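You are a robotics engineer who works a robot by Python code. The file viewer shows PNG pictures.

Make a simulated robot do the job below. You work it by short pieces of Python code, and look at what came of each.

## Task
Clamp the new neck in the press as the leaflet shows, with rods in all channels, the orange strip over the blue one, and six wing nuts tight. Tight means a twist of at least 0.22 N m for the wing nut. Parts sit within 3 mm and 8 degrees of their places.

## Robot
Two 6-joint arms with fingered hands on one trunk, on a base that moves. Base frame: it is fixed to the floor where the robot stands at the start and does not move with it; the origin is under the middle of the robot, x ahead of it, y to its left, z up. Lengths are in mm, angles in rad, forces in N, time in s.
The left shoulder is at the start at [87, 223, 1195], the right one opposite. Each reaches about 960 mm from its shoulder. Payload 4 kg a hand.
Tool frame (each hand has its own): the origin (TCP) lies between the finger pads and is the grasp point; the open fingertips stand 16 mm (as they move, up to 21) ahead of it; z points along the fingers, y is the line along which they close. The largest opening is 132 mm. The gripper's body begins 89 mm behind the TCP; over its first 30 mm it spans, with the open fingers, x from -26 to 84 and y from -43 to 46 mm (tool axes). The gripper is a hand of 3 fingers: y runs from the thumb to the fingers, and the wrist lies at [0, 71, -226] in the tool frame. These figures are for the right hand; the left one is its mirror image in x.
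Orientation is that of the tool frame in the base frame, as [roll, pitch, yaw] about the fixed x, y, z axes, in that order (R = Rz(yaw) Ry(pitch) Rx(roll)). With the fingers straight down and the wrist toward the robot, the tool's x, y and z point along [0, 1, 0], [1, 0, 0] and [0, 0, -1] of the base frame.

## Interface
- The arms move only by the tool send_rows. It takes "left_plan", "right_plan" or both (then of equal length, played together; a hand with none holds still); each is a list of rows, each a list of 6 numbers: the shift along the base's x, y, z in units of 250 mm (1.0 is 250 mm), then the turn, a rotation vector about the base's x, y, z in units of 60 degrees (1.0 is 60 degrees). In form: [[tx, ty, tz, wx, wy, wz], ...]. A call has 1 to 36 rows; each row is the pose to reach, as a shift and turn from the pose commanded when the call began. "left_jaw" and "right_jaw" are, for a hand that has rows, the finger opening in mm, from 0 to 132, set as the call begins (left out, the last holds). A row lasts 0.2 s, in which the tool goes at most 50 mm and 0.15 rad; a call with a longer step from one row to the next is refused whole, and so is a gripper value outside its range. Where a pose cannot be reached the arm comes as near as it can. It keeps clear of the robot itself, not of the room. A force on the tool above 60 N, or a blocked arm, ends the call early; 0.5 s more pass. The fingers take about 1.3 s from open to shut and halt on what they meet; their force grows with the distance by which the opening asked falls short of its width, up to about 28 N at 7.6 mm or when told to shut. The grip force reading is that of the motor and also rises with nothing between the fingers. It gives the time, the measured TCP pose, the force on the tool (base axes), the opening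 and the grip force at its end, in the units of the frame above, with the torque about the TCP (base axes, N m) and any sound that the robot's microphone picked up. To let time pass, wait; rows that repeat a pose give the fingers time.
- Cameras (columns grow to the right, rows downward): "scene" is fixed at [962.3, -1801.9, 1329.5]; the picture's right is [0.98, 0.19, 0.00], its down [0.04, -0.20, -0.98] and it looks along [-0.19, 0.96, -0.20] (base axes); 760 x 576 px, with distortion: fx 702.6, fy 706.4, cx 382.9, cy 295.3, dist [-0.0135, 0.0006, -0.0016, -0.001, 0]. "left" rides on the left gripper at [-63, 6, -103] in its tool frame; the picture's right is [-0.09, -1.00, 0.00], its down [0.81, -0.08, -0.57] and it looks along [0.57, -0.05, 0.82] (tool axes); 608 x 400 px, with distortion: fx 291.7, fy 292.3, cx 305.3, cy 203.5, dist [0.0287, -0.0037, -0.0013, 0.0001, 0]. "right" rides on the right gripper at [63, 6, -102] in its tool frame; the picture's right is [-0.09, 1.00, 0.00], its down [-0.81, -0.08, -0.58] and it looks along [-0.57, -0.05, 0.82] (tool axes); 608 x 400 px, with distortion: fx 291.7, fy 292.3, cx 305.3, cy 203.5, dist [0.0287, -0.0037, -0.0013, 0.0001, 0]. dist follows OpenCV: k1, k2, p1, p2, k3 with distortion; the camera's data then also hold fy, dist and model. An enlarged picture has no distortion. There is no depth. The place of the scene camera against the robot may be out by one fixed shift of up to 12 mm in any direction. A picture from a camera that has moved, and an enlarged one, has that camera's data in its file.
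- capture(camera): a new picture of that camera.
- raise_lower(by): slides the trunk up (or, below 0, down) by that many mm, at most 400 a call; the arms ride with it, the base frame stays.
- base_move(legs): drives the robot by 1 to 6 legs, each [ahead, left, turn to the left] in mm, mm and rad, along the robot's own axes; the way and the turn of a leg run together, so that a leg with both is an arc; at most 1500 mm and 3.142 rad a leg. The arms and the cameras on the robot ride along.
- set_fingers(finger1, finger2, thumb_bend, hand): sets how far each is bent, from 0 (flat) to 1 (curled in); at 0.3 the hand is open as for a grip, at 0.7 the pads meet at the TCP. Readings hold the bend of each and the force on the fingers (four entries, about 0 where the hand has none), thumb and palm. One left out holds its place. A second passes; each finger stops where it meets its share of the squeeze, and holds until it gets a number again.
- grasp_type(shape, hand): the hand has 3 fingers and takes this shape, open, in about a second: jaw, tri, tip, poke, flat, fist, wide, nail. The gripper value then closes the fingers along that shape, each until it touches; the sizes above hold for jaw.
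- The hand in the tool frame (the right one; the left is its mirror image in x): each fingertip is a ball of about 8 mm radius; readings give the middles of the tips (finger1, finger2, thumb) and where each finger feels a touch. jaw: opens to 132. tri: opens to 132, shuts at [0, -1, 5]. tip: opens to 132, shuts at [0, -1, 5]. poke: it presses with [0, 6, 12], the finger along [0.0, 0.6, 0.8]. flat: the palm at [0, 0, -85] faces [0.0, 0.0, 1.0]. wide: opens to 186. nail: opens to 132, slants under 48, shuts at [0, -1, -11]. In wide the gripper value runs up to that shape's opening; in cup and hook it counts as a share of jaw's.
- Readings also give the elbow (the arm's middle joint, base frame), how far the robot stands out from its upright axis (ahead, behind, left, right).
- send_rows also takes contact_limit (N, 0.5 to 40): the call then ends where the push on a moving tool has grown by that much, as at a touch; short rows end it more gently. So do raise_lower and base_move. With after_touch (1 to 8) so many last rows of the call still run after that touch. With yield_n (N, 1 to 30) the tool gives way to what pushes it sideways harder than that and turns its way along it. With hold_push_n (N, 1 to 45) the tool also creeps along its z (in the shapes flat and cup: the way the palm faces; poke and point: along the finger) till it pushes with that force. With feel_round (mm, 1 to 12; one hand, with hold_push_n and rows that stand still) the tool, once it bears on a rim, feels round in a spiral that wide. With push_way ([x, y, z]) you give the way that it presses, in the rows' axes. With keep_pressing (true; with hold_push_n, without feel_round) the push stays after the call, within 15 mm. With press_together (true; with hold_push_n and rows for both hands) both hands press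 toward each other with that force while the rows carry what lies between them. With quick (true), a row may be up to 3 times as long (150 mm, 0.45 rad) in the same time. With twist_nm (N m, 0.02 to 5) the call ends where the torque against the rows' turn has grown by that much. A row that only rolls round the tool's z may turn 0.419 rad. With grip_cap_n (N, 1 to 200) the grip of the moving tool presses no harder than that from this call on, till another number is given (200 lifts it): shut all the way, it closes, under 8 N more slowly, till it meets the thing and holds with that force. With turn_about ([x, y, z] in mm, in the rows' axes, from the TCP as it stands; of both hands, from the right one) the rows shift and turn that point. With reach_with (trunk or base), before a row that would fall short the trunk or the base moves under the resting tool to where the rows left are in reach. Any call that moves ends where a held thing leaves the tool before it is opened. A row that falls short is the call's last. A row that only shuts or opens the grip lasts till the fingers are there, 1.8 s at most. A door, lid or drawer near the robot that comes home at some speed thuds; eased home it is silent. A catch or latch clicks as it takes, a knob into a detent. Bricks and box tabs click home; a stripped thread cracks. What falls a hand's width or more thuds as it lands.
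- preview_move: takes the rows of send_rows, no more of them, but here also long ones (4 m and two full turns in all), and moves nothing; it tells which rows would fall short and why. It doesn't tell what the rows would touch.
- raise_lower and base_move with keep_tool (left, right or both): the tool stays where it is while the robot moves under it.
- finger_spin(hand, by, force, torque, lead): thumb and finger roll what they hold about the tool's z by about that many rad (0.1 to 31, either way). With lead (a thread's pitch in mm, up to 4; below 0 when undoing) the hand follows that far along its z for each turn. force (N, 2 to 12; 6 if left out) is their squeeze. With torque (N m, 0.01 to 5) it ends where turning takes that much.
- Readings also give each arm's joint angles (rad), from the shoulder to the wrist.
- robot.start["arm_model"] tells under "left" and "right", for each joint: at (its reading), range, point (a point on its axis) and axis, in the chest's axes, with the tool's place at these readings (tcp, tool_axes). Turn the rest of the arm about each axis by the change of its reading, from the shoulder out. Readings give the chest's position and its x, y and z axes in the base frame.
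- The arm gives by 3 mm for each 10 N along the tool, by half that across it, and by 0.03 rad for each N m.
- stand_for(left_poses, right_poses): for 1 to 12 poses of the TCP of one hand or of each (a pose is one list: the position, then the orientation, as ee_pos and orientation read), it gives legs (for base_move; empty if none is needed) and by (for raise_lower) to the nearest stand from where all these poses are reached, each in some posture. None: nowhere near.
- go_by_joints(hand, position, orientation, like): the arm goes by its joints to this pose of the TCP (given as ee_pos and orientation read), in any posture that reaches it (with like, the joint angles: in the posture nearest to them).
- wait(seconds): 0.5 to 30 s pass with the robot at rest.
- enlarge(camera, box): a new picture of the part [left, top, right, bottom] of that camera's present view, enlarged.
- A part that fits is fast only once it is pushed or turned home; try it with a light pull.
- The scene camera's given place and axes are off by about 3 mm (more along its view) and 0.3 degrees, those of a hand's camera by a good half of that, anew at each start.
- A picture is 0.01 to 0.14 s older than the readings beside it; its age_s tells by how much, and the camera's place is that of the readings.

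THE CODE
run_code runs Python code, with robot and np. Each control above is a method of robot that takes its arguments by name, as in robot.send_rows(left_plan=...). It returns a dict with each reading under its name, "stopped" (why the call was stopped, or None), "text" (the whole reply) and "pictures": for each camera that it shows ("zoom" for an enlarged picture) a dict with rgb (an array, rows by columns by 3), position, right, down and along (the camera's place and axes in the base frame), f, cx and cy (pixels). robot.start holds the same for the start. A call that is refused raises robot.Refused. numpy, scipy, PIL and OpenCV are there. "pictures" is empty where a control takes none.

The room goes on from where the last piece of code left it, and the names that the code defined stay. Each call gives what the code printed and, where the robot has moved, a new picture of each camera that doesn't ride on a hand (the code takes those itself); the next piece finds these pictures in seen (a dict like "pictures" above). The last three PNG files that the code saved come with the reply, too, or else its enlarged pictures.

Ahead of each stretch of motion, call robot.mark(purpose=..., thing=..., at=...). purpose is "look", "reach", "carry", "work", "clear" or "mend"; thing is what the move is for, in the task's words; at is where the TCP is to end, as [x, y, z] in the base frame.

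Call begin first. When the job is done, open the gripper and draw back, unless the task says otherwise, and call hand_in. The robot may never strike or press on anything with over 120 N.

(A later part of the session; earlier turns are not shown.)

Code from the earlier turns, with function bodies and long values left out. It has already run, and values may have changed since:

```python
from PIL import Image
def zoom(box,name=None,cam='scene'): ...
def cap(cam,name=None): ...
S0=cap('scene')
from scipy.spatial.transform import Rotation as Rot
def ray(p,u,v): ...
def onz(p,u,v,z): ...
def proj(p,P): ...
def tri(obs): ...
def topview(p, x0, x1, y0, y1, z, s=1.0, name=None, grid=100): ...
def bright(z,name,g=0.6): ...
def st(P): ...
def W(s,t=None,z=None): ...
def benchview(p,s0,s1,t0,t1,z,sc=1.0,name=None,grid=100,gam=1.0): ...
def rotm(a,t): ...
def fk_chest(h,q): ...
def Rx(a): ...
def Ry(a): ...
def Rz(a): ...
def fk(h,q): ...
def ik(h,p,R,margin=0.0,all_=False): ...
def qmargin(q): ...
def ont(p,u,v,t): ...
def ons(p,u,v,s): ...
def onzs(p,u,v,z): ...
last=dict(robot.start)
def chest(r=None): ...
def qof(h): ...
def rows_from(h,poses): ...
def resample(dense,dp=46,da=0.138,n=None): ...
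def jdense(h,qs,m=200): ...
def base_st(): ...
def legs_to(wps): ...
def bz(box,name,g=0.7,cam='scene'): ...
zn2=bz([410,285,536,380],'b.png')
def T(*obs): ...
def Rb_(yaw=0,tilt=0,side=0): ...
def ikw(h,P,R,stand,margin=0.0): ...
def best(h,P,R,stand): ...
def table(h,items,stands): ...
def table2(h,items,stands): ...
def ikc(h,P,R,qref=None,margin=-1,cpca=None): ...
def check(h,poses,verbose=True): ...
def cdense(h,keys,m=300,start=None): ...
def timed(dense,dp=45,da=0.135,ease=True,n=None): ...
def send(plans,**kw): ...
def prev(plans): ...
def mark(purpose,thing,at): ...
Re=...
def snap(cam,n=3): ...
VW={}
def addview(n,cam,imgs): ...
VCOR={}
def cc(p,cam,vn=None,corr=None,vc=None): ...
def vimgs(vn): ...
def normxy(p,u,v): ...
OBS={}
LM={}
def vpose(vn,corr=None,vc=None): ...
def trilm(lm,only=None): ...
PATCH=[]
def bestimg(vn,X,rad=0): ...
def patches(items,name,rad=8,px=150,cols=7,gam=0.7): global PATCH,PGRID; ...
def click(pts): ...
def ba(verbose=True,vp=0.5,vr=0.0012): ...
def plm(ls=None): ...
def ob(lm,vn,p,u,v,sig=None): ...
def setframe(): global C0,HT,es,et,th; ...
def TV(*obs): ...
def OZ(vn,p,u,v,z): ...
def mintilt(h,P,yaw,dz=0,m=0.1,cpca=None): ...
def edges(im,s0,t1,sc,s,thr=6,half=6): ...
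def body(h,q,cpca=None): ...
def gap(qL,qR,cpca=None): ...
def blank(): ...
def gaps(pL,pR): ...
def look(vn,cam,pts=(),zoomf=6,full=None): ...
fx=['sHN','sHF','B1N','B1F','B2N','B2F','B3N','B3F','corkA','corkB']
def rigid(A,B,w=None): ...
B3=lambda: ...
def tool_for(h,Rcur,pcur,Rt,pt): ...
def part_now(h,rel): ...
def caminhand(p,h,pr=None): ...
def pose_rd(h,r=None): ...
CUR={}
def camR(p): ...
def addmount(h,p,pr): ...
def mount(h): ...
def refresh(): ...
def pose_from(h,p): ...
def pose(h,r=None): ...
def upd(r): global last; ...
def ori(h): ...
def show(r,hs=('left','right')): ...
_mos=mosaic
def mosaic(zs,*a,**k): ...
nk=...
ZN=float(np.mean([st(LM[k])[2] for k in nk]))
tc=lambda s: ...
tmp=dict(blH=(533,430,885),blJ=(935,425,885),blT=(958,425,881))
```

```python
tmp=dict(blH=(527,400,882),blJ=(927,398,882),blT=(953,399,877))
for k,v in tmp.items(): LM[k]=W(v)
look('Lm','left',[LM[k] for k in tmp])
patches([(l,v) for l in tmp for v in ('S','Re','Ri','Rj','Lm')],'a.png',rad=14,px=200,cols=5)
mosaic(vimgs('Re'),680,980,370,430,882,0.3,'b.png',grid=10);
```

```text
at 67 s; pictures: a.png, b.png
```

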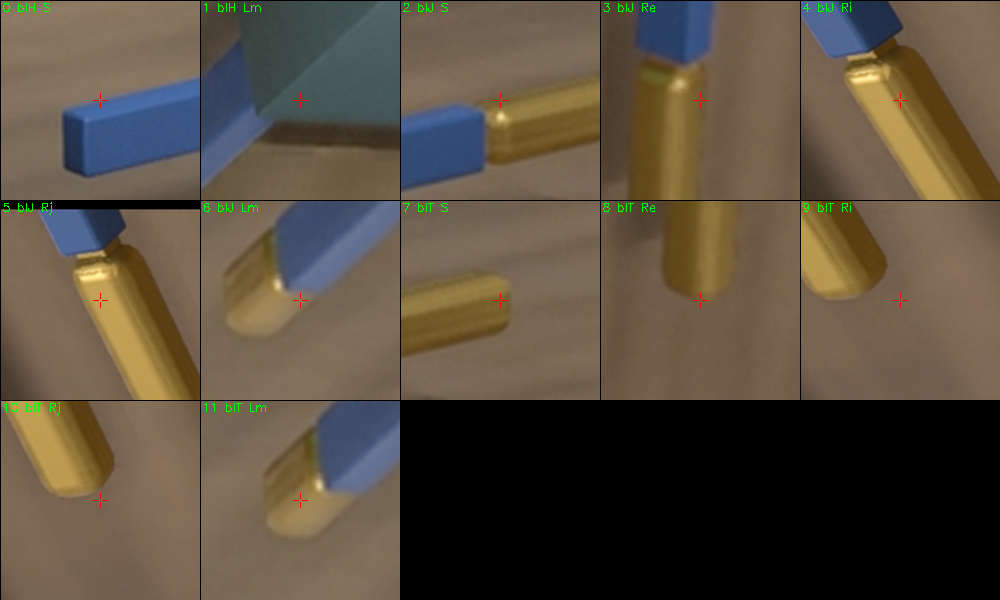

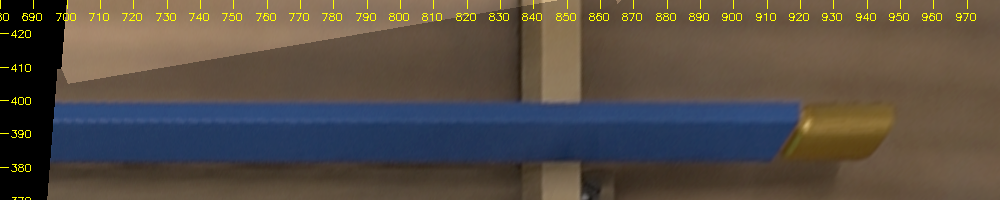

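```python
click([(74,116),(477,108),(702,58),(851,53),(85,251),(304,290)])
ba(False); plm(['blJ'])
def onplane(lm,vn,z):
    o,R=vpose(vn); d=R@np.r_[OBS[(lm,vn)][0],1]; return st(o+d*(z-o[2])/d[2])
zb_=st(LM['blJ'])[2]; print(onplane('blH','S',zb_))
im=mosaic(vimgs('Re'),680,980,370,430,zb_,0.15,None,grid=0)
for s in (720,800,900): print(s,[(float(a),b) for a,b in edges(im,680,430,0.15,s,0.9,20)])
print(OZ('S',zn2,303,301,zb_-4.5))
mark('reach','blue strip',W(745,398,885))
r=upd(robot.grasp_type(shape='nail',hand='right')); show(r,('right',)); print(r['right_fingertips'],r['right_bend'])
Image.fromarray(CUR['right'][0]['rgb']).save('a.png'); z=bz([320,310,410,400],'b.png')
```

```text
blJ [919.96, 397.06, 882.21]; 
[519.3 395.9 882.2]
720 [(408.03, -6), (399.01, -2), (394.46, 1), (393.02, -2), (381.79, -1), (378.99, 1), (375.51, 0), (374.92, 1)]
800 [(421.74, -5), (400.18, 0), (398.9, -1), (393.29, -1), (381.21, -1), (379.25, 1), (374.01, 0)]
900 [(398.87, 0), (393.4, -1), (373.17, 0), (371.58, 0)]
[950.6 395.7 877.7]
t 68.3 stopped: None base [ 581.7 -113.6] 0.1 chest z 1574.8
  right [379.13, 99.6, 974.17] yaw/tilt/side [-0.36, -0.09, -0.36] F [-0.1, 0.2, 0.8] T [0.04, -0.0, 0.0] w 131.3 gf 0.0 q [-1.12, 0.23, 0.0, 1.4, 0.66, -1.89, 1.26]
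[[11.5, 75.0, 5.7], [-12.1, 72.8, 6.1], [-0.1, -73.9, 3.3]] [0.3, 0.31, 0.3]
at 68 s; pictures: scene, a.png, b.png
```

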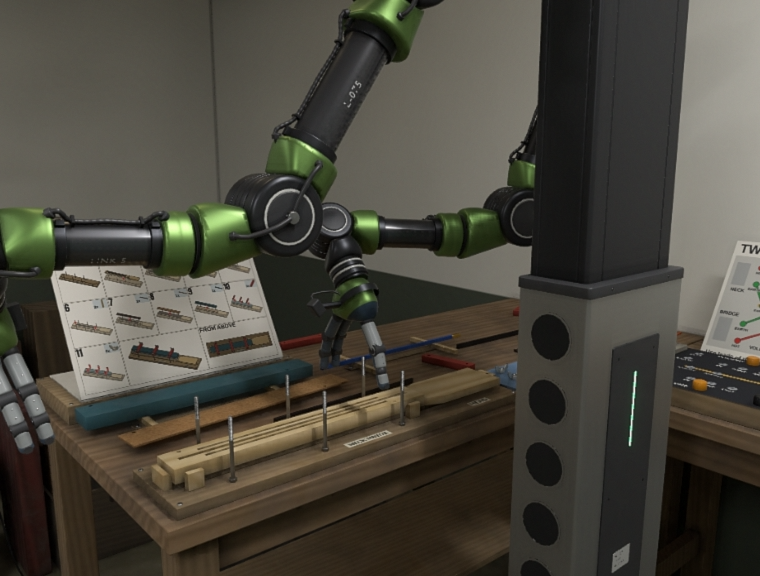

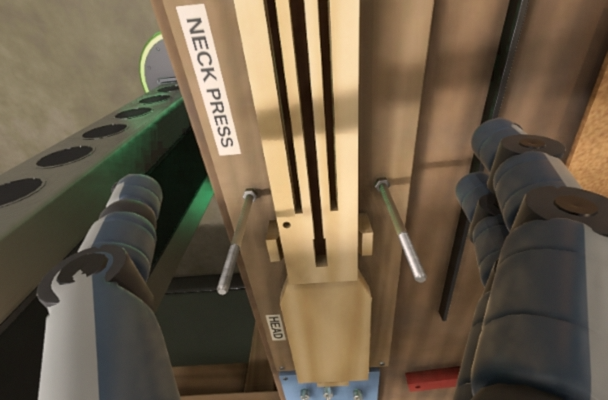

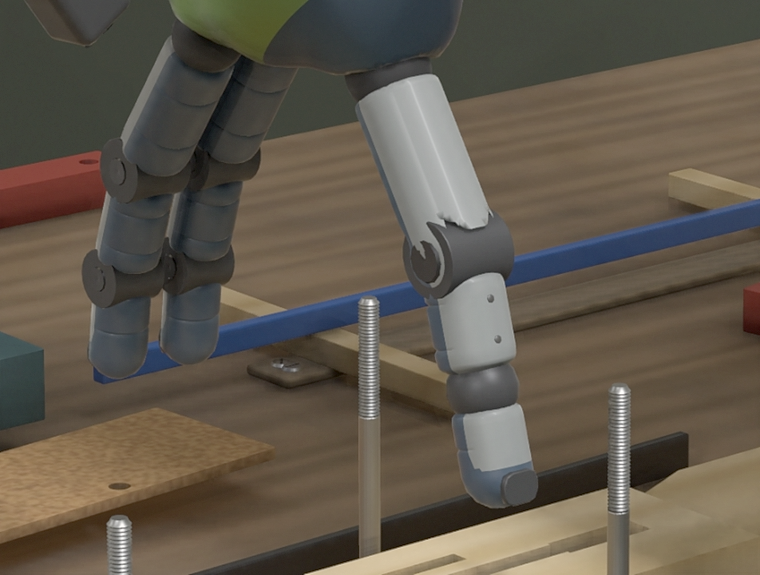

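```python
def autot(h,pts,yaws=None,m=0.08,ends=None,side=None):
    "keys with the least forward lean that keeps the wrist off its stop"
    keys=[]
    for i,P in enumerate(pts):
        yw=0 if yaws is None else (yaws[i] if np.ndim(yaws) else yaws)
        tl=mintilt(h,P,yw,0,m); keys.append((W(P),Rb_(yw,tl))); print('   ',P,tl,end='')
    print(); return keys
keys=autot('right',[(385,110,1005),(430,190,1015),(560,300,985),(680,375,940),(728,394,912)])
keys+= [(W(734.4,396,900),Rb_(0,3))]
pR=timed(cdense('right',keys),dp=45); check('right',pR); gaps([],pR)
print([st(p).round().tolist() for p,R in pR])
```

```text
(385, 110, 1005) 10.0    (430, 190, 1015) 25.0    (560, 300, 985) 26.0    (680, 375, 940) 21.0    (728, 394, 912) 15.0
  right: 16 rows, min margin 0.00 at 15, max dq 0.18, elbow z>= 1201, end q [-0.14, 0.35, 0.0, 1.02, 0.09, -2.0, 0.15]
  arm gap 127 at 1
[[381.0, 103.0, 990.0], [387.0, 114.0, 1007.0], [401.0, 141.0, 1012.0], [422.0, 178.0, 1015.0], [449.0, 211.0, 1014.0], [479.0, 240.0, 1008.0], [512.0, 266.0, 999.0], [546.0, 290.0, 989.0], [579.0, 314.0, 979.0], [613.0, 337.0, 968.0], [648.0, 358.0, 954.0], [683.0, 376.0, 939.0], [718.0, 391.0, 920.0], [732.0, 395.0, 905.0], [734.0, 396.0, 901.0], [734.0, 396.0, 900.0]]
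at 68 s; pictures: none, as the robot has not moved
```

```python
keys[-1]=(W(734.4,396,897),Rb_(0,6))
pR=timed(cdense('right',keys),dp=45); check('right',pR)
if prev({'right':pR}):
    send({'right':pR},right_jaw=22); print(last['right_fingertips'],last['right_bend'])
    Image.fromarray(CUR['right'][0]['rgb']).save('a.png')
    look('Sn','scene',[pose('right')[0]]); bright(VW['Sn']['imgs'][-1],'b.png',0.7)
    z=bz([230,110,410,230],'c.png',0.8,'right')
```

```text
right: 15 rows, min margin 0.04 at 14, max dq 0.18, elbow z>= 1201, end q [-0.14, 0.31, 0.0, 1.08, 0.09, -1.97, 0.15]
every row is in reach
t 72.4 stopped: None base [ 581.8 -113.7] 0.1 chest z 1573.6
  right [735.33, 397.14, 895.12] yaw/tilt/side [0.23, 6.14, -0.02] F [0.8, 0.5, 0.7] T [0.01, 0.01, 0.02] w 22.1 gf 0.1 q [-0.14, 0.3, 0.0, 1.09, 0.08, -1.97, 0.15]
  >> ["right joints allow a turn about the tool's z of: [2.793, -3.142]"]
[[12.0, 19.7, -12.2], [-11.7, 18.5, -9.9], [0.1, -20.4, -11.7]] [0.69, 0.69, 0.48]
at 72 s; pictures: scene, a.png, b.png, c.png
```

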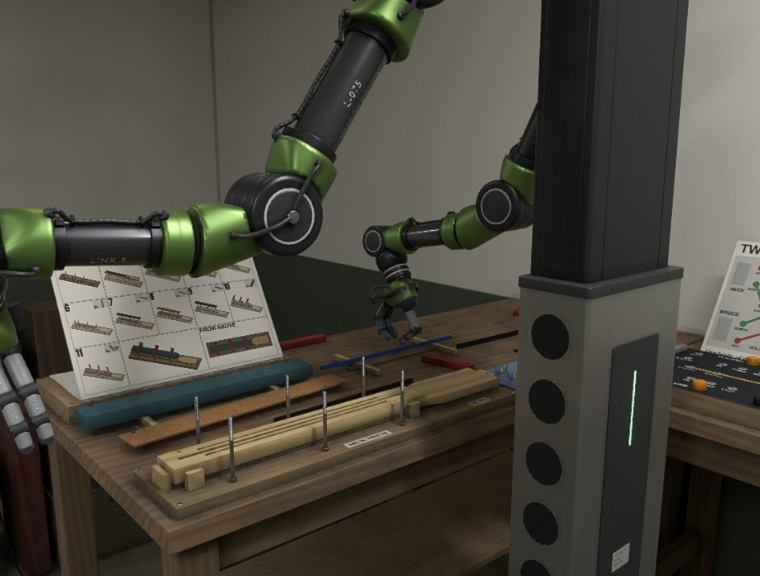

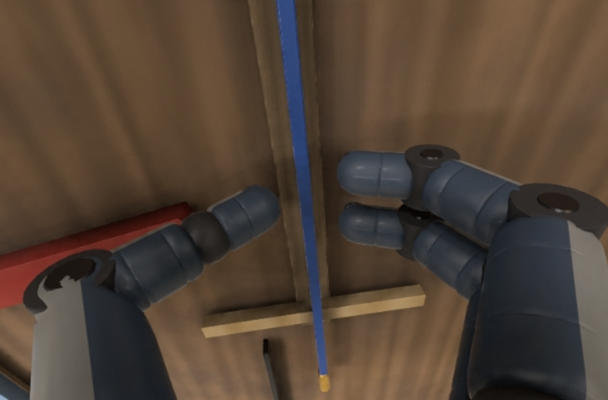

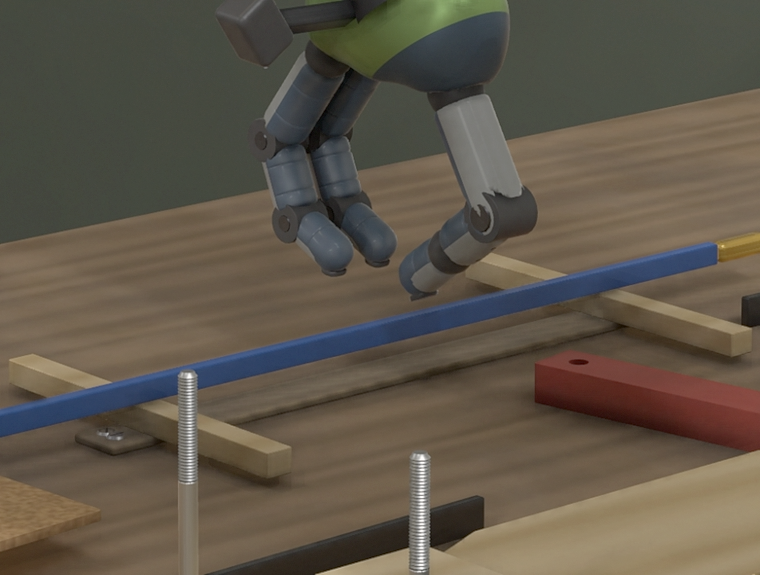

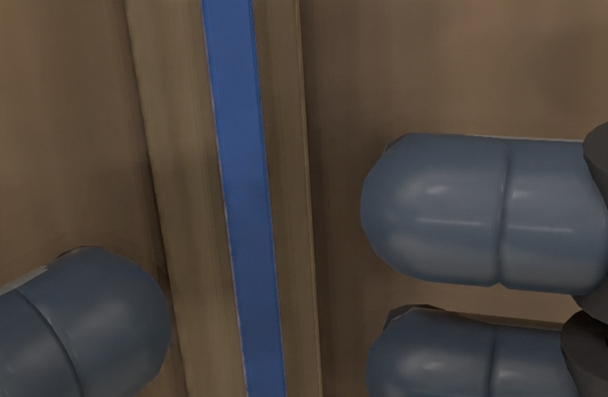

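```python
Rn_=CUR['right'][0]; addview('Rn','right',[Rn_]+snap('right'))
im=mosaic(vimgs('Rn'),660,960,375,420,882.2,0.1,None,grid=0)
for s in (685,735,800,880,910): print(s,[(float(a),b) for a,b in edges(im,660,420,0.1,s,1.2,30)])
look('Rn','right',[LM['blJ'],LM['b2F']]); patches([('blJ','Rn'),('b2F','Rn')],'a.png',rad=8,px=200,cols=2)
z=zoom([378,318,418,348]); bright(z,'b.png',0.6); print(z['f'])
```

```text
snap 5.2 s
685 [(406.17, -1), (404.63, 6), (403.85, 1), (400.63, -1), (398.59, 5), (394.03, 1), (393.61, -3), (393.3, 2), (393.03, -4), (384.42, -8), (384.0, 2)]
735 [(411.24, -2), (404.53, 9), (404.01, -2), (399.14, 4), (398.51, 2), (393.26, 3), (392.92, -8), (392.57, 1), (391.2, 1), (390.72, 1), (390.13, 1), (384.32, -8), (383.85, 2), (382.65, 2), (382.0, 1)]
800 [(404.4, 8), (403.9, -1), (399.13, 1), (398.76, -2), (393.19, 5), (392.77, -7), (384.2, -4), (383.67, 1)]
880 [(399.01, 1), (398.6, -1), (393.19, 1), (392.59, -2)]
910 [(399.34, -4), (398.75, 4), (393.22, 1), (392.62, -8), (391.67, 5)]
10894.4
at 72 s; pictures: a.png, b.png
```

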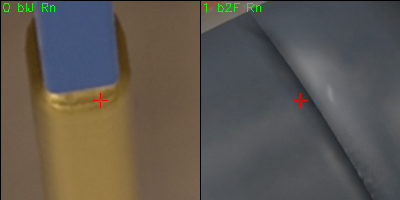

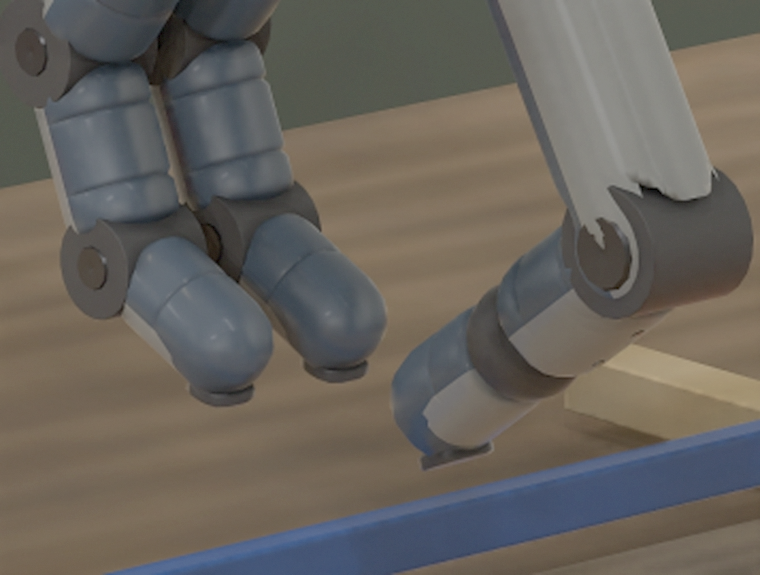

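```python
OBS.pop(('blJ','Lm'),None)
tg=(W(734.4,396.4,868.5),Rb_(0,0))
pR=timed(cdense('right',[(W(734.4,396.4,882),Rb_(0,2)),tg]),dp=12,da=0.05); check('right',pR)
mark('reach','blue strip',tg[0])
if prev({'right':pR}):
    send({'right':pR}); print(last['right_fingertips'])
    z=zoom([378,322,418,352]); bright(z,'b.png',0.6)
    z=bz([230,110,410,230],'c.png',0.8,'right')
```

```text
right: 5 rows, min margin 0.04 at 0, max dq 0.10, elbow z>= 1232, end q [-0.13, 0.45, 0.0, 0.75, 0.09, -1.89, 0.13]
every row is in reach
t 74.5 stopped: None base [ 581.7 -113.6] 0.1 chest z 1573.6
  right [734.15, 395.23, 870.79] yaw/tilt/side [-0.16, -0.08, 0.31] F [-0.0, 0.4, -0.7] T [0.0, 0.0, 0.01] w 22.1 gf 0.0 q [-0.14, 0.44, 0.0, 0.79, 0.09, -1.91, 0.14]
  >> ["right joints allow a turn about the tool's z of: [2.793, -3.142]"]
[[12.0, 19.7, -12.2], [-11.7, 18.5, -9.9], [0.1, -20.4, -11.7]]
at 75 s; pictures: scene, b.png, c.png
```

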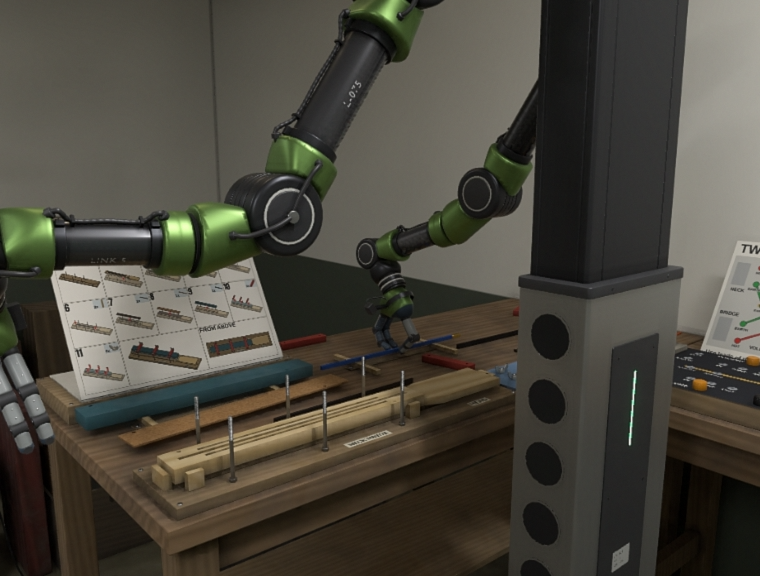

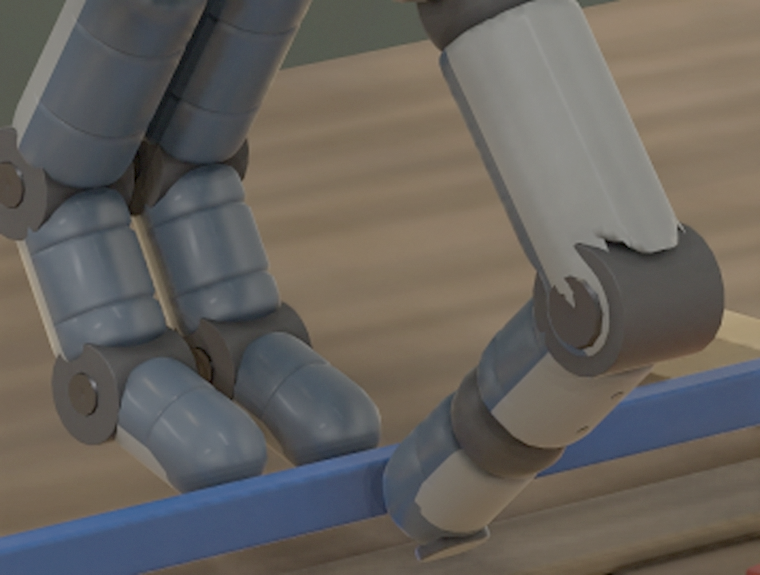

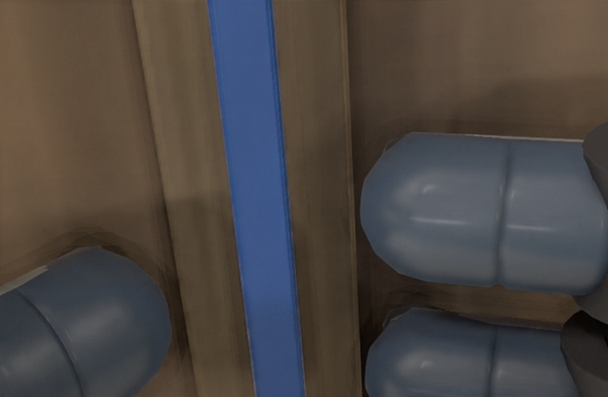

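```python
LOG=[]
_send0=send
def send(plans,**kw):
    b={h:pose(h) for h in plans}; r=_send0(plans,**kw)
    for h in plans:
        p,R=pose(h); tp,tR=plans[h][-1]
        e=B3().T@(p-tp); er=B3().T@Rot.from_matrix(R@tR.T).as_rotvec()*1000
        LOG.append((h,b[h],plans[h][-1],(p,R),r['stopped'])); print('   miss',h,e.round(2).tolist(),'mrad',er.round(1).tolist())
    return r
tg=(W(734.4,396.2,868.2),Rb_(0,0))
send({'right':[tg]})
send({'right':[pose('right')]},right_jaw=0)
print(last['right_fingertips'],last['right_finger forces'],last.get('right_touch'))
z=zoom([378,322,418,352]); bright(z,'b.png',0.6)
z=bz([230,110,410,230],'c.png',0.8,'right')
```

```text
t 75.2 stopped: None base [ 581.7 -113.6] 0.1 chest z 1573.6
  right [733.74, 395.95, 868.17] yaw/tilt/side [-0.15, -0.19, -0.37] F [0.4, -0.3, 0.0] T [-0.01, -0.01, 0.02] w 22.1 gf 0.0 q [-0.13, 0.45, 0.0, 0.76, 0.1, -1.9, 0.13]
  >> ["right joints allow a turn about the tool's z of: [2.793, -3.142]"]
   miss right [-0.66, -0.25, -0.03] mrad [-3.2, 6.4, -2.6]
t 76.6 stopped: None base [ 581.7 -113.6] 0.1 chest z 1573.5
  right [733.77, 396.08, 867.86] yaw/tilt/side [-0.13, -0.17, -0.48] F [0.7, -0.2, -0.1] T [0.02, 0.02, 0.01] w 3.1 gf 27.8 q [-0.13, 0.45, 0.0, 0.76, 0.1, -1.9, 0.13]
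  >> ["right joints allow a turn about the tool's z of: [2.793, -3.142]"]
   miss right [0.03, 0.13, -0.31] mrad [0.3, 2.0, 0.3]
[[11.5, 9.1, -10.4], [-11.9, 8.1, -10.6], [0.0, -7.6, -14.7]] [11.7, 11.9, 0.0, 0.1, 23.4, 0.0] [[12.0, 3.0, -12.2], [-11.9, 3.1, -11.6], [-0.1, -2.4, -12.8]]
at 77 s; pictures: scene, b.png, c.png
```

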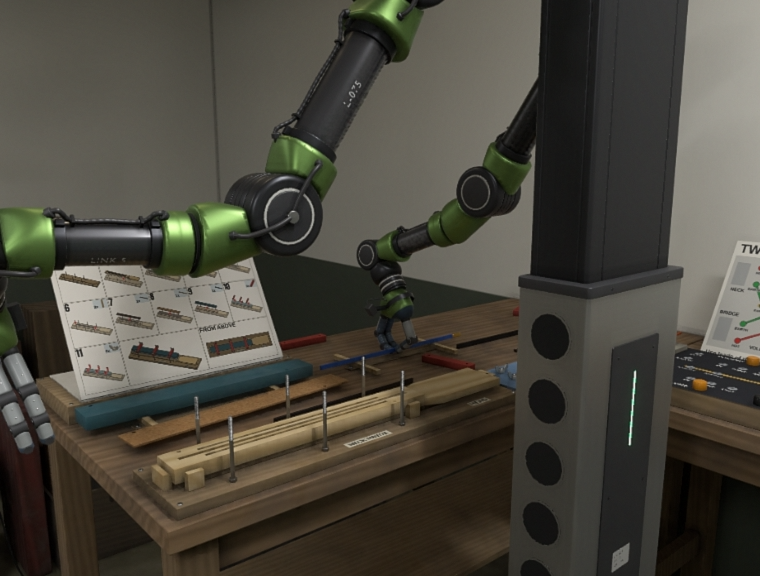

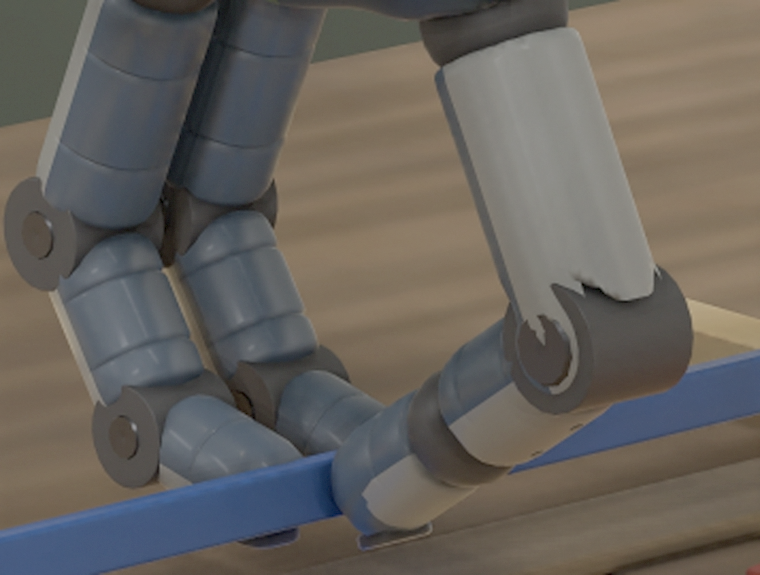

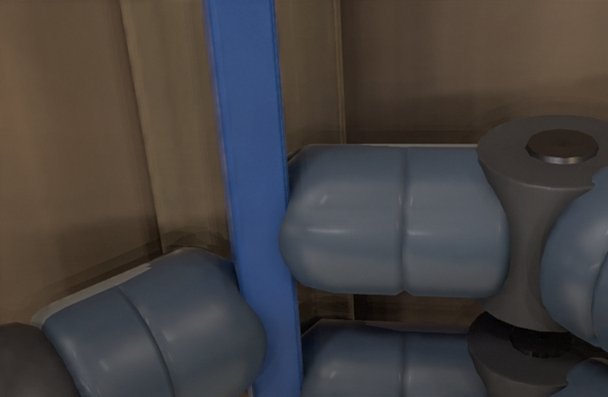

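```python
Ro=CUR['right'][0]; addview('Ro','right',[Ro]); Image.fromarray(Ro['rgb']).resize((1216,800),Image.BICUBIC).save('a.png')
zo=zoom([365,295,435,355]); bright(zo,'b.png',0.6); addview('So','scene',[S0,zo])
```

```text
at 77 s; pictures: a.png, b.png
```

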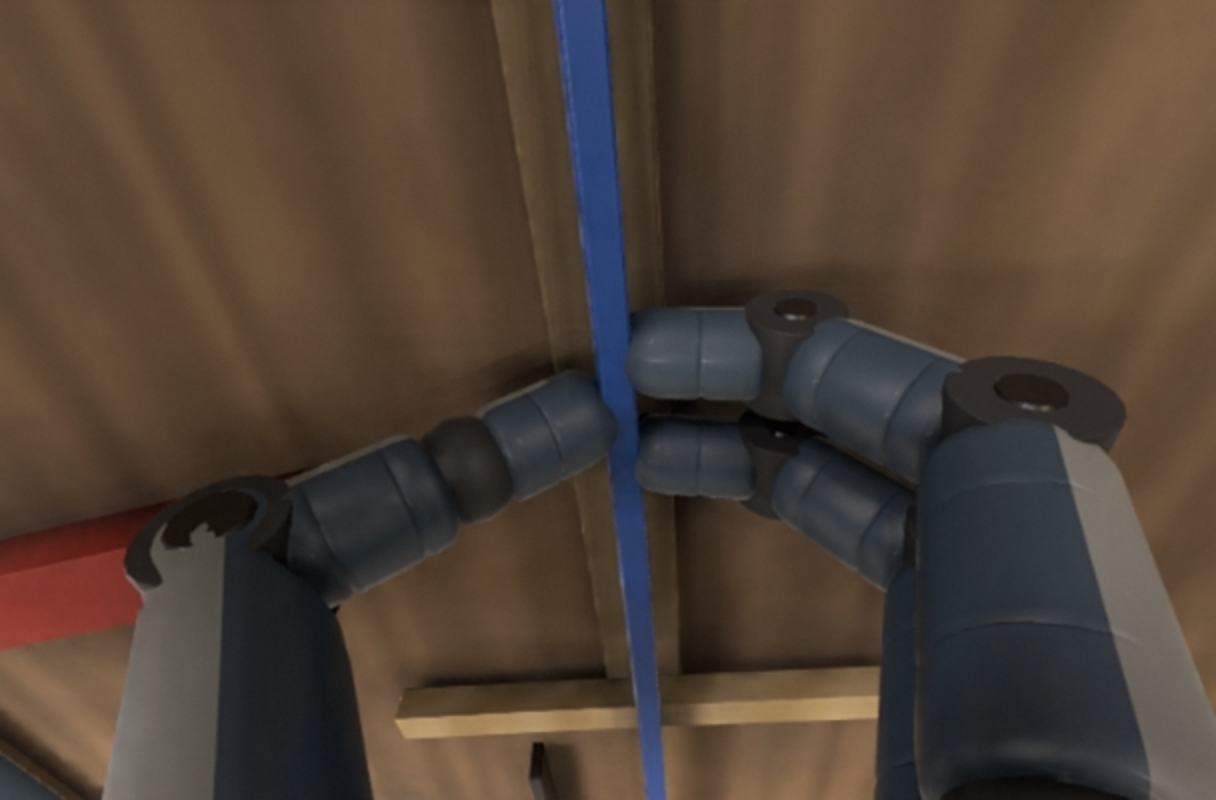

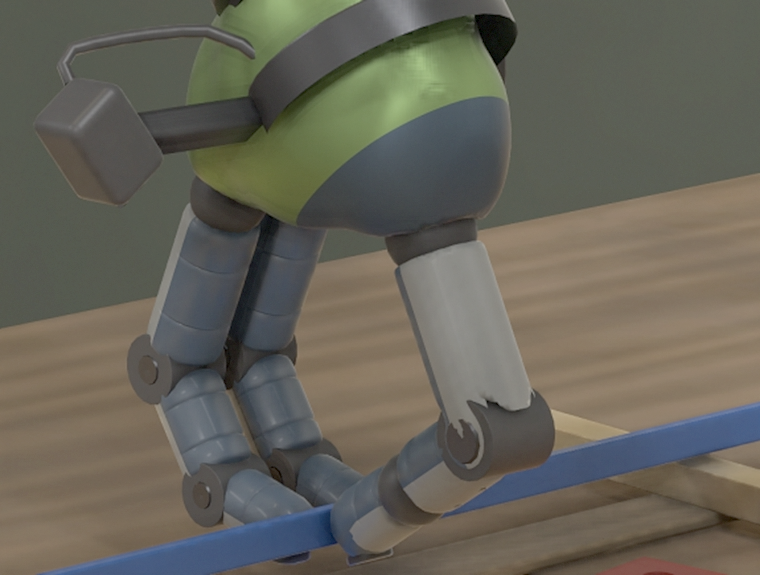

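```python
def intool(P,h='right'):
    p,R=pose(h); return (R.T@(W(P)-p)).round(1)
for nm,a,b in [('f1 mid',(1030,392),(148,369)),('f1 distal',(794,309),(201,495)),('thumb knuckle',(208,520),(459,441))]:
    X,e=TV(('Ro',Ro,a[0]/2,a[1]/2),('So',zo,*b)); print(nm,intool(X),e)
```

```text
f1 mid [ 20.8  49.1 -43.5] [0.33, 0.33]
f1 distal [ 20.   29.6 -15.5] [0.23, 0.23]
thumb knuckle [ 11.2 -53.8 -44.9] [0.01, 0.01]
at 77 s; pictures: none, as the robot has not moved
```

```python
mark('mend','blue strip',W(766.3,396,867.2))
p,R=pose('right')
send({'right':[(p,R),(p,R),(W(750,396,867.5),Rb_()),(W(763,396,867.2),Rb_()),(W(766.3,396,867.2),Rb_())]},right_jaw=18)
send({'right':[pose('right')]},right_jaw=0,grip_cap_n=24)
print(last['right_fingertips'],last['right_finger forces'],last.get('right_touch'))
z=zoom([385,320,425,350]); bright(z,'b.png',0.6)
Rp=CUR['right'][0]; addview('Rp','right',[Rp]+snap('right')); gp_blue=pose('right')
im=mosaic(vimgs('Rp'),690,960,375,420,882.2,0.1,None,grid=0)
for s in (712,740,810,880,910): print(s,[(float(a),b) for a,b in edges(im,690,420,0.1,s,2,30)])
mosaic(vimgs('Rp'),690,960,375,420,882.2,0.25,'a.png',grid=10);
```

```text
t 78.9 stopped: None base [ 581.8 -113.7] 0.1 chest z 1573.6
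  right [766.95, 395.92, 866.85] yaw/tilt/side [0.27, -0.01, 0.18] F [0.4, 0.2, 1.0] T [-0.01, 0.0, 0.02] w 18.0 gf 0.1 q [-0.08, 0.43, 0.0, 0.78, 0.04, -1.91, 0.07]
  >> ["right joints allow a turn about the tool's z of: [2.967, -3.142]"]
   miss right [0.65, -0.08, -0.35] mrad [-0.2, -3.2, 4.7]
t 80.3 stopped: None base [ 581.7 -113.6] 0.1 chest z 1573.5
  right [767.14, 395.99, 866.61] yaw/tilt/side [0.26, -0.02, 0.26] F [0.7, 0.6, -0.8] T [0.01, -0.01, 0.02] w 2.8 gf 23.7 q [-0.08, 0.44, 0.0, 0.78, 0.04, -1.91, 0.07]
  >> ["right joints allow a turn about the tool's z of: [2.967, -3.142]"]
   miss right [0.19, 0.07, -0.24] mrad [-0.0, -1.3, -0.1]
[[11.9, 8.0, -11.1], [-11.7, 7.6, -11.7], [0.0, -8.5, -13.4]] [10.2, 10.4, 0.0, 0.1, 20.3, 0.0] [[12.4, 3.1, -11.8], [-11.1, 3.1, -12.4], [-0.1, -3.1, -13.2]]
snap 3.6 s
712 [(404.83, 6), (404.28, -2), (403.98, 2), (399.11, 6), (394.48, 2), (394.01, -5), (385.66, -6), (385.27, 2)]
740 [(404.85, 6), (404.28, -3), (399.69, 2), (399.16, 4), (394.09, -2), (393.79, 2), (393.47, -2), (393.23, -2), (385.68, -5), (385.27, 2)]
810 [(404.87, 8), (399.86, 4), (393.89, 2), (393.28, -5), (385.67, -5)]
880 [(399.76, -3)]
910 [(399.41, 2), (393.46, -9), (392.63, 4)]
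at 80 s; pictures: scene, b.png, a.png
```

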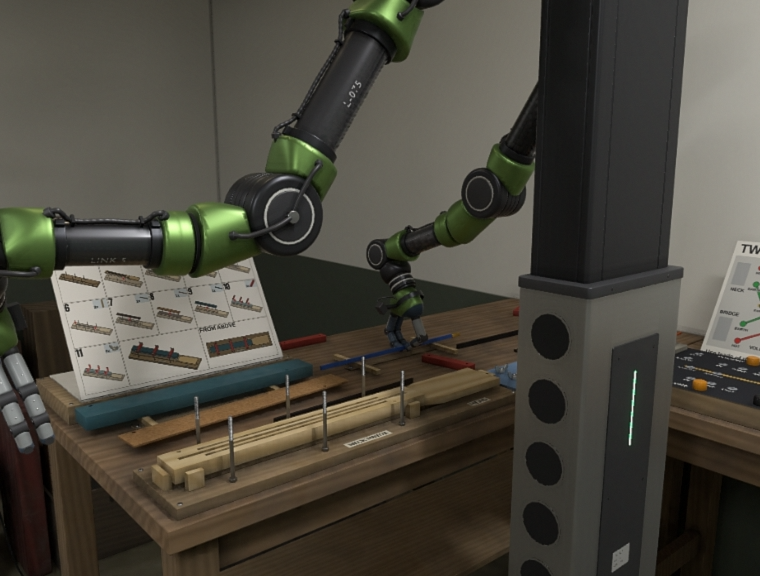

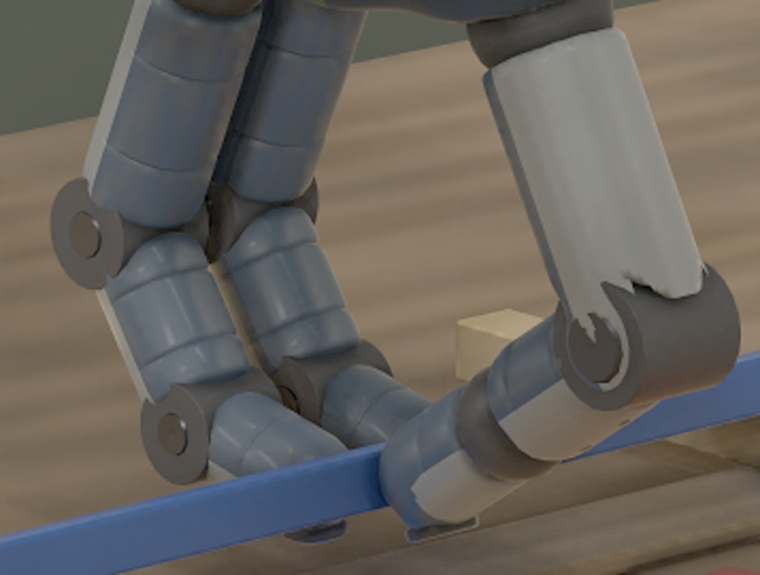

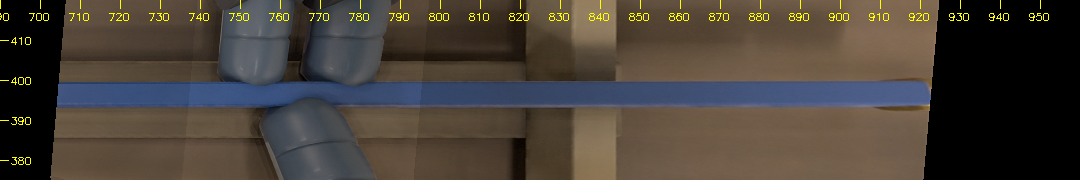

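```python
keys=[(W(767,396,885),Rb_(0,2))]+autot('right',[(762,392,915),(725,372,960),(620,310,1000),(470,220,1020),(350,132,1018),(316,102,995)])+[(W(313,100,965),Rb_(0,0)),(W(313,100,930),Rb_(0,0))]
pR=timed(cdense('right',keys),dp=35,da=0.11); check('right',pR); gaps([],pR)
mark('carry','blue strip',W(311,100,906))
if prev({'right':pR}):
    send({'right':pR}); print(last['right_finger forces'])
    Image.fromarray(CUR['right'][0]['rgb']).save('a.png'); z=bz([235,200,345,400],'b.png',0.8,'left')
```

```text
(762, 392, 915) 17.0    (725, 372, 960) 25.0    (620, 310, 1000) 30.0    (470, 220, 1020) 30.0    (350, 132, 1018) 11.0    (316, 102, 995) 0.0
  right: 23 rows, min margin 0.03 at 0, max dq 0.21, elbow z>= 1198, end q [-1.18, 0.45, 0.0, 0.94, 0.64, -1.68, 1.16]
  arm gap 99 at 19
every row is in reach
t 85.4 stopped: None base [ 581.8 -113.7] 0.1 chest z 1575.4
  right [313.74, 100.0, 930.28] yaw/tilt/side [-0.04, 0.05, 0.2] F [0.7, 0.3, -1.2] T [0.02, 0.0, -0.01] w 2.0 gf 24.1 q [-1.18, 0.46, 0.0, 0.94, 0.64, -1.68, 1.16]
  >> ["right joints allow a turn about the tool's z of: [1.745, -4.363]"]
   miss right [0.74, -0.0, 0.28] mrad [0.8, -3.6, -0.7]
[10.3, 9.9, 0.1, 0.0, 20.0, 0.0]
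at 85 s; pictures: scene, a.png, b.png
```

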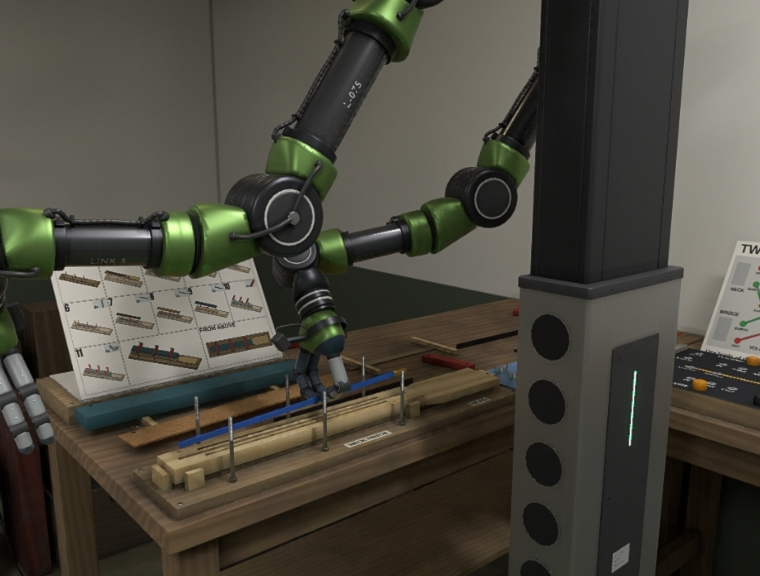

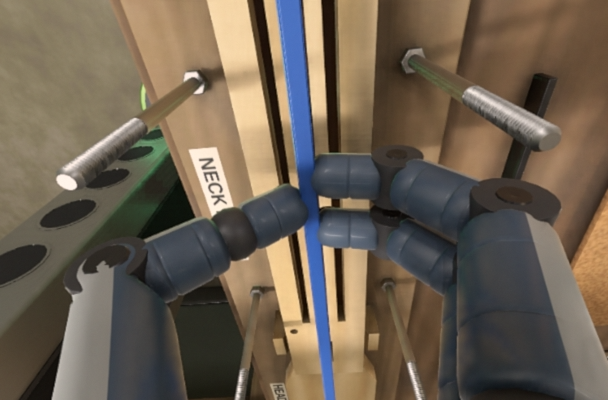

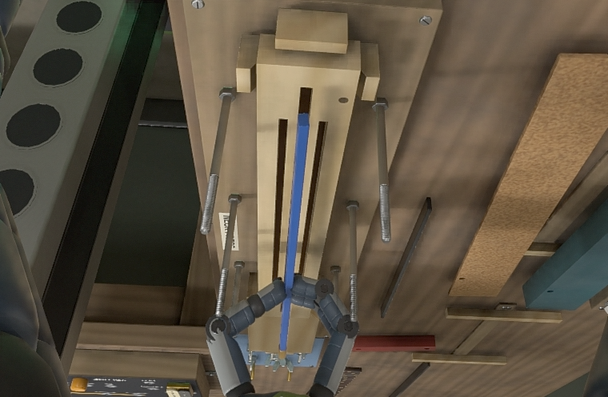

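```python
LM['rH']=W(66,100,933); LM['rJ']=W(466,100,953)
look('Lq','left',[LM[k] for k in ('rH','rJ','cH','pA','pB')]); look('Sq','scene',[LM[k] for k in ('rH','rJ')]); look('Rq','right',[LM[k] for k in ('pB','sNT','B2N')]+[W(s,100,945) for s in (262,290,350,420)])
patches([(l,v) for l in ('rH','rJ') for v in ('Lq','Sq')]+[('cH','Lq'),('pA','Lq'),('pB','Lq'),('pB','Rq'),('sNT','Rq'),('B2N','Rq')],'a.png',rad=10,px=200,cols=5)
```

```text
at 85 s; pictures: a.png
```

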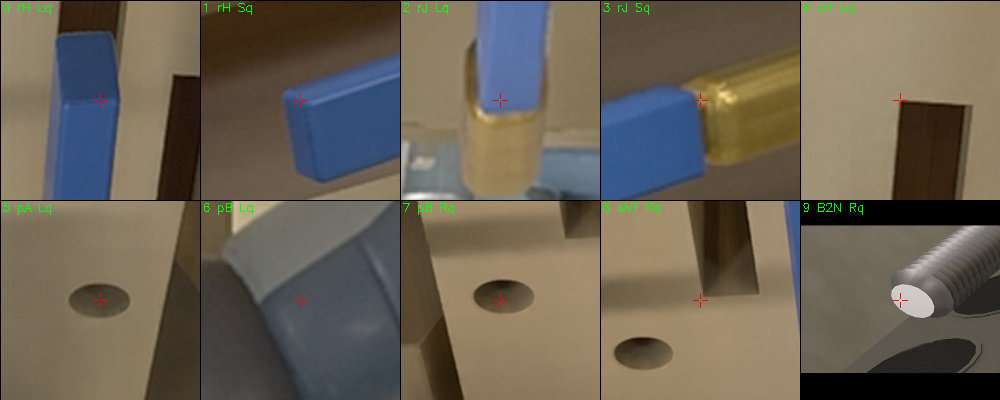

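```python
click([(91,100),(293,98),(511,113),(694,91),(901,101),(99,300),(504,297),(703,297),(913,301)])
def clk(name,u,v):
    px,cols=PGRID; i=int(v//px)*cols+int(u//px); lm,vn,p0,M=PATCH[i]; uv=M@np.array([u%px,v%px,1]); ob(name,vn,p0,uv[0],uv[1])
clk('rHb',84,34); clk('rHb',307,178)
ba(False); plm(['rH','rHb','rJ','cH','pB']); print({k:(VCOR[k][:3].round(2).tolist(),(VCOR[k][3:]*1e3).round(1).tolist()) for k in ('Lq','Rq')})
H_,Hb,J_=[st(LM[k]) for k in ('rH','rHb','rJ')]
ex=(J_-H_)/np.linalg.norm(J_-H_); ez=H_-Hb; print('len',np.linalg.norm(J_-H_),'h',np.linalg.norm(ez)); ez-=ex*(ez@ex); ez/=np.linalg.norm(ez)
Rr=np.stack([ex,np.cross(ez,ex),ez],1); print(Rot.from_matrix(Rr).as_euler('xyz',degrees=True).round(2).tolist())
for s in (262,290,350,420):
    z=H_[2]+(s-H_[0])*ex[2]/ex[0]; im=mosaic(vimgs('Rq'),s-5,s+5,90,110,z,0.05,None,grid=0); print(s,round(z,1),'pred',round(H_[1]+(s-H_[0])*ex[1],2),[(float(a),b) for a,b in edges(im,s-5,110,0.05,s,1.5,20)])
```

```text
rH [65.01, 99.25, 933.45]; rHb [65.57, 98.17, 925.33]; rJ [466.26, 101.05, 953.58]; cH [62.94, 95.81, 909.16]; pB [448.48, 77.59, 909.26]; 
{'Lq': ([0.0, 0.06, 0.03], [0.4, -0.0, 0.2]), 'Rq': ([-0.29, 0.04, -0.37], [0.1, -0.1, -0.1])}
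len 401.75960008910295 h 8.218502152148297
[-7.61, -2.87, 0.26]
262 943.3 pred 100.13 [(108.39, -2), (107.77, 29), (103.4, -31), (102.94, 11), (102.7, 4), (102.39, 5), (97.7, 5), (97.53, -2), (97.4, 3), (97.23, -8), (96.99, 9), (93.86, -34), (93.35, 1), (91.22, 8)]
290 944.7 pred 100.26 [(108.47, -2), (107.76, 18), (103.74, -2), (103.44, -20), (103.05, 14), (102.82, 4), (102.53, 5), (97.83, 4), (97.65, -1), (97.51, 2), (97.36, -7), (97.12, 10), (96.72, -8), (94.08, -25), (91.49, 10), (90.58, 1)]
350 947.7 pred 100.52 [(109.91, 1), (107.74, 24), (103.59, -27), (103.32, 8), (102.83, 3), (97.36, 3), (97.0, 9), (94.78, 1), (94.54, -28), (92.26, -1), (92.06, 8), (90.68, 19)]
420 951.3 pred 100.84 [(103.61, -6), (103.15, 1), (97.54, -1), (97.34, 2)]
at 85 s; pictures: none, as the robot has not moved
```

```python
def E(r,p,y): return Rot.from_euler('xyz',[r,p,y],degrees=True).as_matrix()
def eul(R): return Rot.from_matrix(R).as_euler('xyz',degrees=True).round(2).tolist()
Rr=E(-7.6,-2.87,0.2); pr=np.array([65.0,99.3,933.5]); rel=(pose('right'),Rr,pr)
tg=tool_for('right',Rr,pr,E(0,-3,0.086),(64.8,tc(65),920.5)); print(st(tg[0]))
pR=timed(cdense('right',[tg]),dp=6,da=0.04); check('right',pR)
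send({'right':pR})
R2,p2=part_now('right',rel); print(p2.round(2).tolist(),eul(R2))
def rodlook(n,R2,p2,L=401.0,h=8.3):
    for k,v in (('H',(0,0,0)),('Hb',(0,0,-h)),('J',(L,0,0))): LM[n+k]=W(R2@np.array(v)+p2)
    look('L'+n,'left',[LM[n+'H'],LM[n+'J']]); look('S'+n,'scene',[LM[n+'H'],LM[n+'J']])
    patches([(n+'H','L'+n),(n+'H','S'+n),(n+'J','L'+n),(n+'J','S'+n)],'a.png',rad=10,px=260,cols=4)
rodlook('r2',R2,p2)
```

```text
[313.5 101.8 918. ]
  right: 5 rows, min margin 0.35 at 0, max dq 0.03, elbow z>= 1251, end q [-1.23, 0.43, 0.0, 0.96, 0.53, -1.6, 1.19]
t 86.7 stopped: None base [ 581.7 -113.6] 0.1 chest z 1575.3
  right [313.12, 102.09, 918.68] yaw/tilt/side [0.36, 7.55, 0.13] F [0.6, 0.4, -0.8] T [0.03, -0.05, -0.01] w 1.6 gf 24.2 q [-1.23, 0.42, 0.0, 0.98, 0.53, -1.61, 1.19]
  >> ["right joints allow a turn about the tool's z of: [1.571, -4.363]"]
   miss right [-0.42, 0.28, 0.72] mrad [-1.4, 3.5, 2.5]
[64.39, 99.2, 922.09] [-0.08, -2.8, 0.23]
at 87 s; pictures: scene, a.png
```

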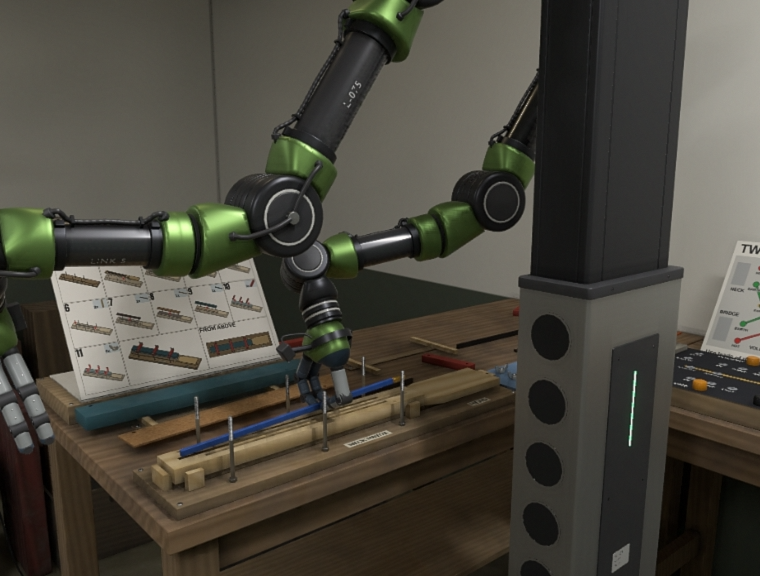

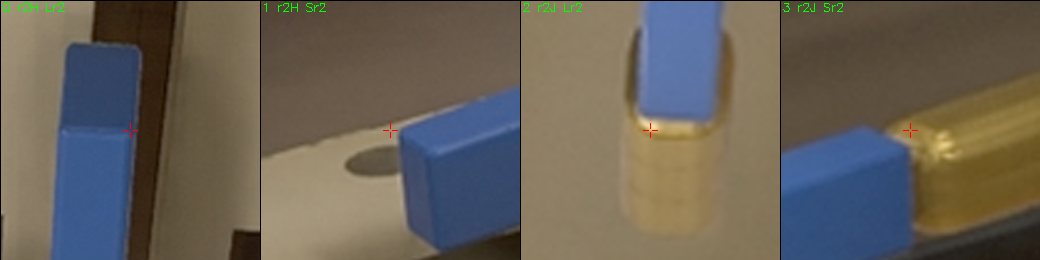

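```python
def rodfit(n,pts):
    click([pts[0],pts[1],pts[4],pts[5]]); clk(n+'Hb',*pts[2]); clk(n+'Hb',*pts[3])
    for l in ('H','Hb','J'): LM[n+l]=trilm(n+l)
    H_,Hb,J_=[st(LM[n+k]) for k in ('H','Hb','J')]
    ex=(J_-H_)/np.linalg.norm(J_-H_); ez=H_-Hb; print(H_.round(2).tolist(),Hb.round(2).tolist(),J_.round(2).tolist(),'len',np.linalg.norm(J_-H_).round(1)); ez-=ex*(ez@ex); ez/=np.linalg.norm(ez)
    Rr=np.stack([ex,np.cross(ez,ex),ez],1); print(eul(Rr)); return Rr,H_
VCOR['Lr2']=VCOR['Lq'].copy()
Rr,pr=rodfit('r2',[(97,131),(415,143),(104,45),(424,240),(677,119),(887,136)])
print(last['right_fingertips'],last['right_touch'],last['right_finger forces'])
z=bz([300,380,350,418],'b.png',0.6); z=bz([260,130,380,260],'c.png',0.8,'right')
```

```text
[65.26, 96.67, 921.66] [65.56, 96.81, 913.52] [464.28, 102.78, 940.8] len 399.5
[0.93, -2.75, 0.88]
[[11.8, 8.0, -11.9], [-11.7, 7.6, -11.7], [-0.6, -9.2, -13.1]] [[11.3, 3.2, -11.8], [-12.0, 2.6, -11.8], [0.5, -3.9, -12.2]] [10.1, 9.2, 0.1, 0.0, 19.3, 0.1]
at 87 s; pictures: b.png, c.png
```

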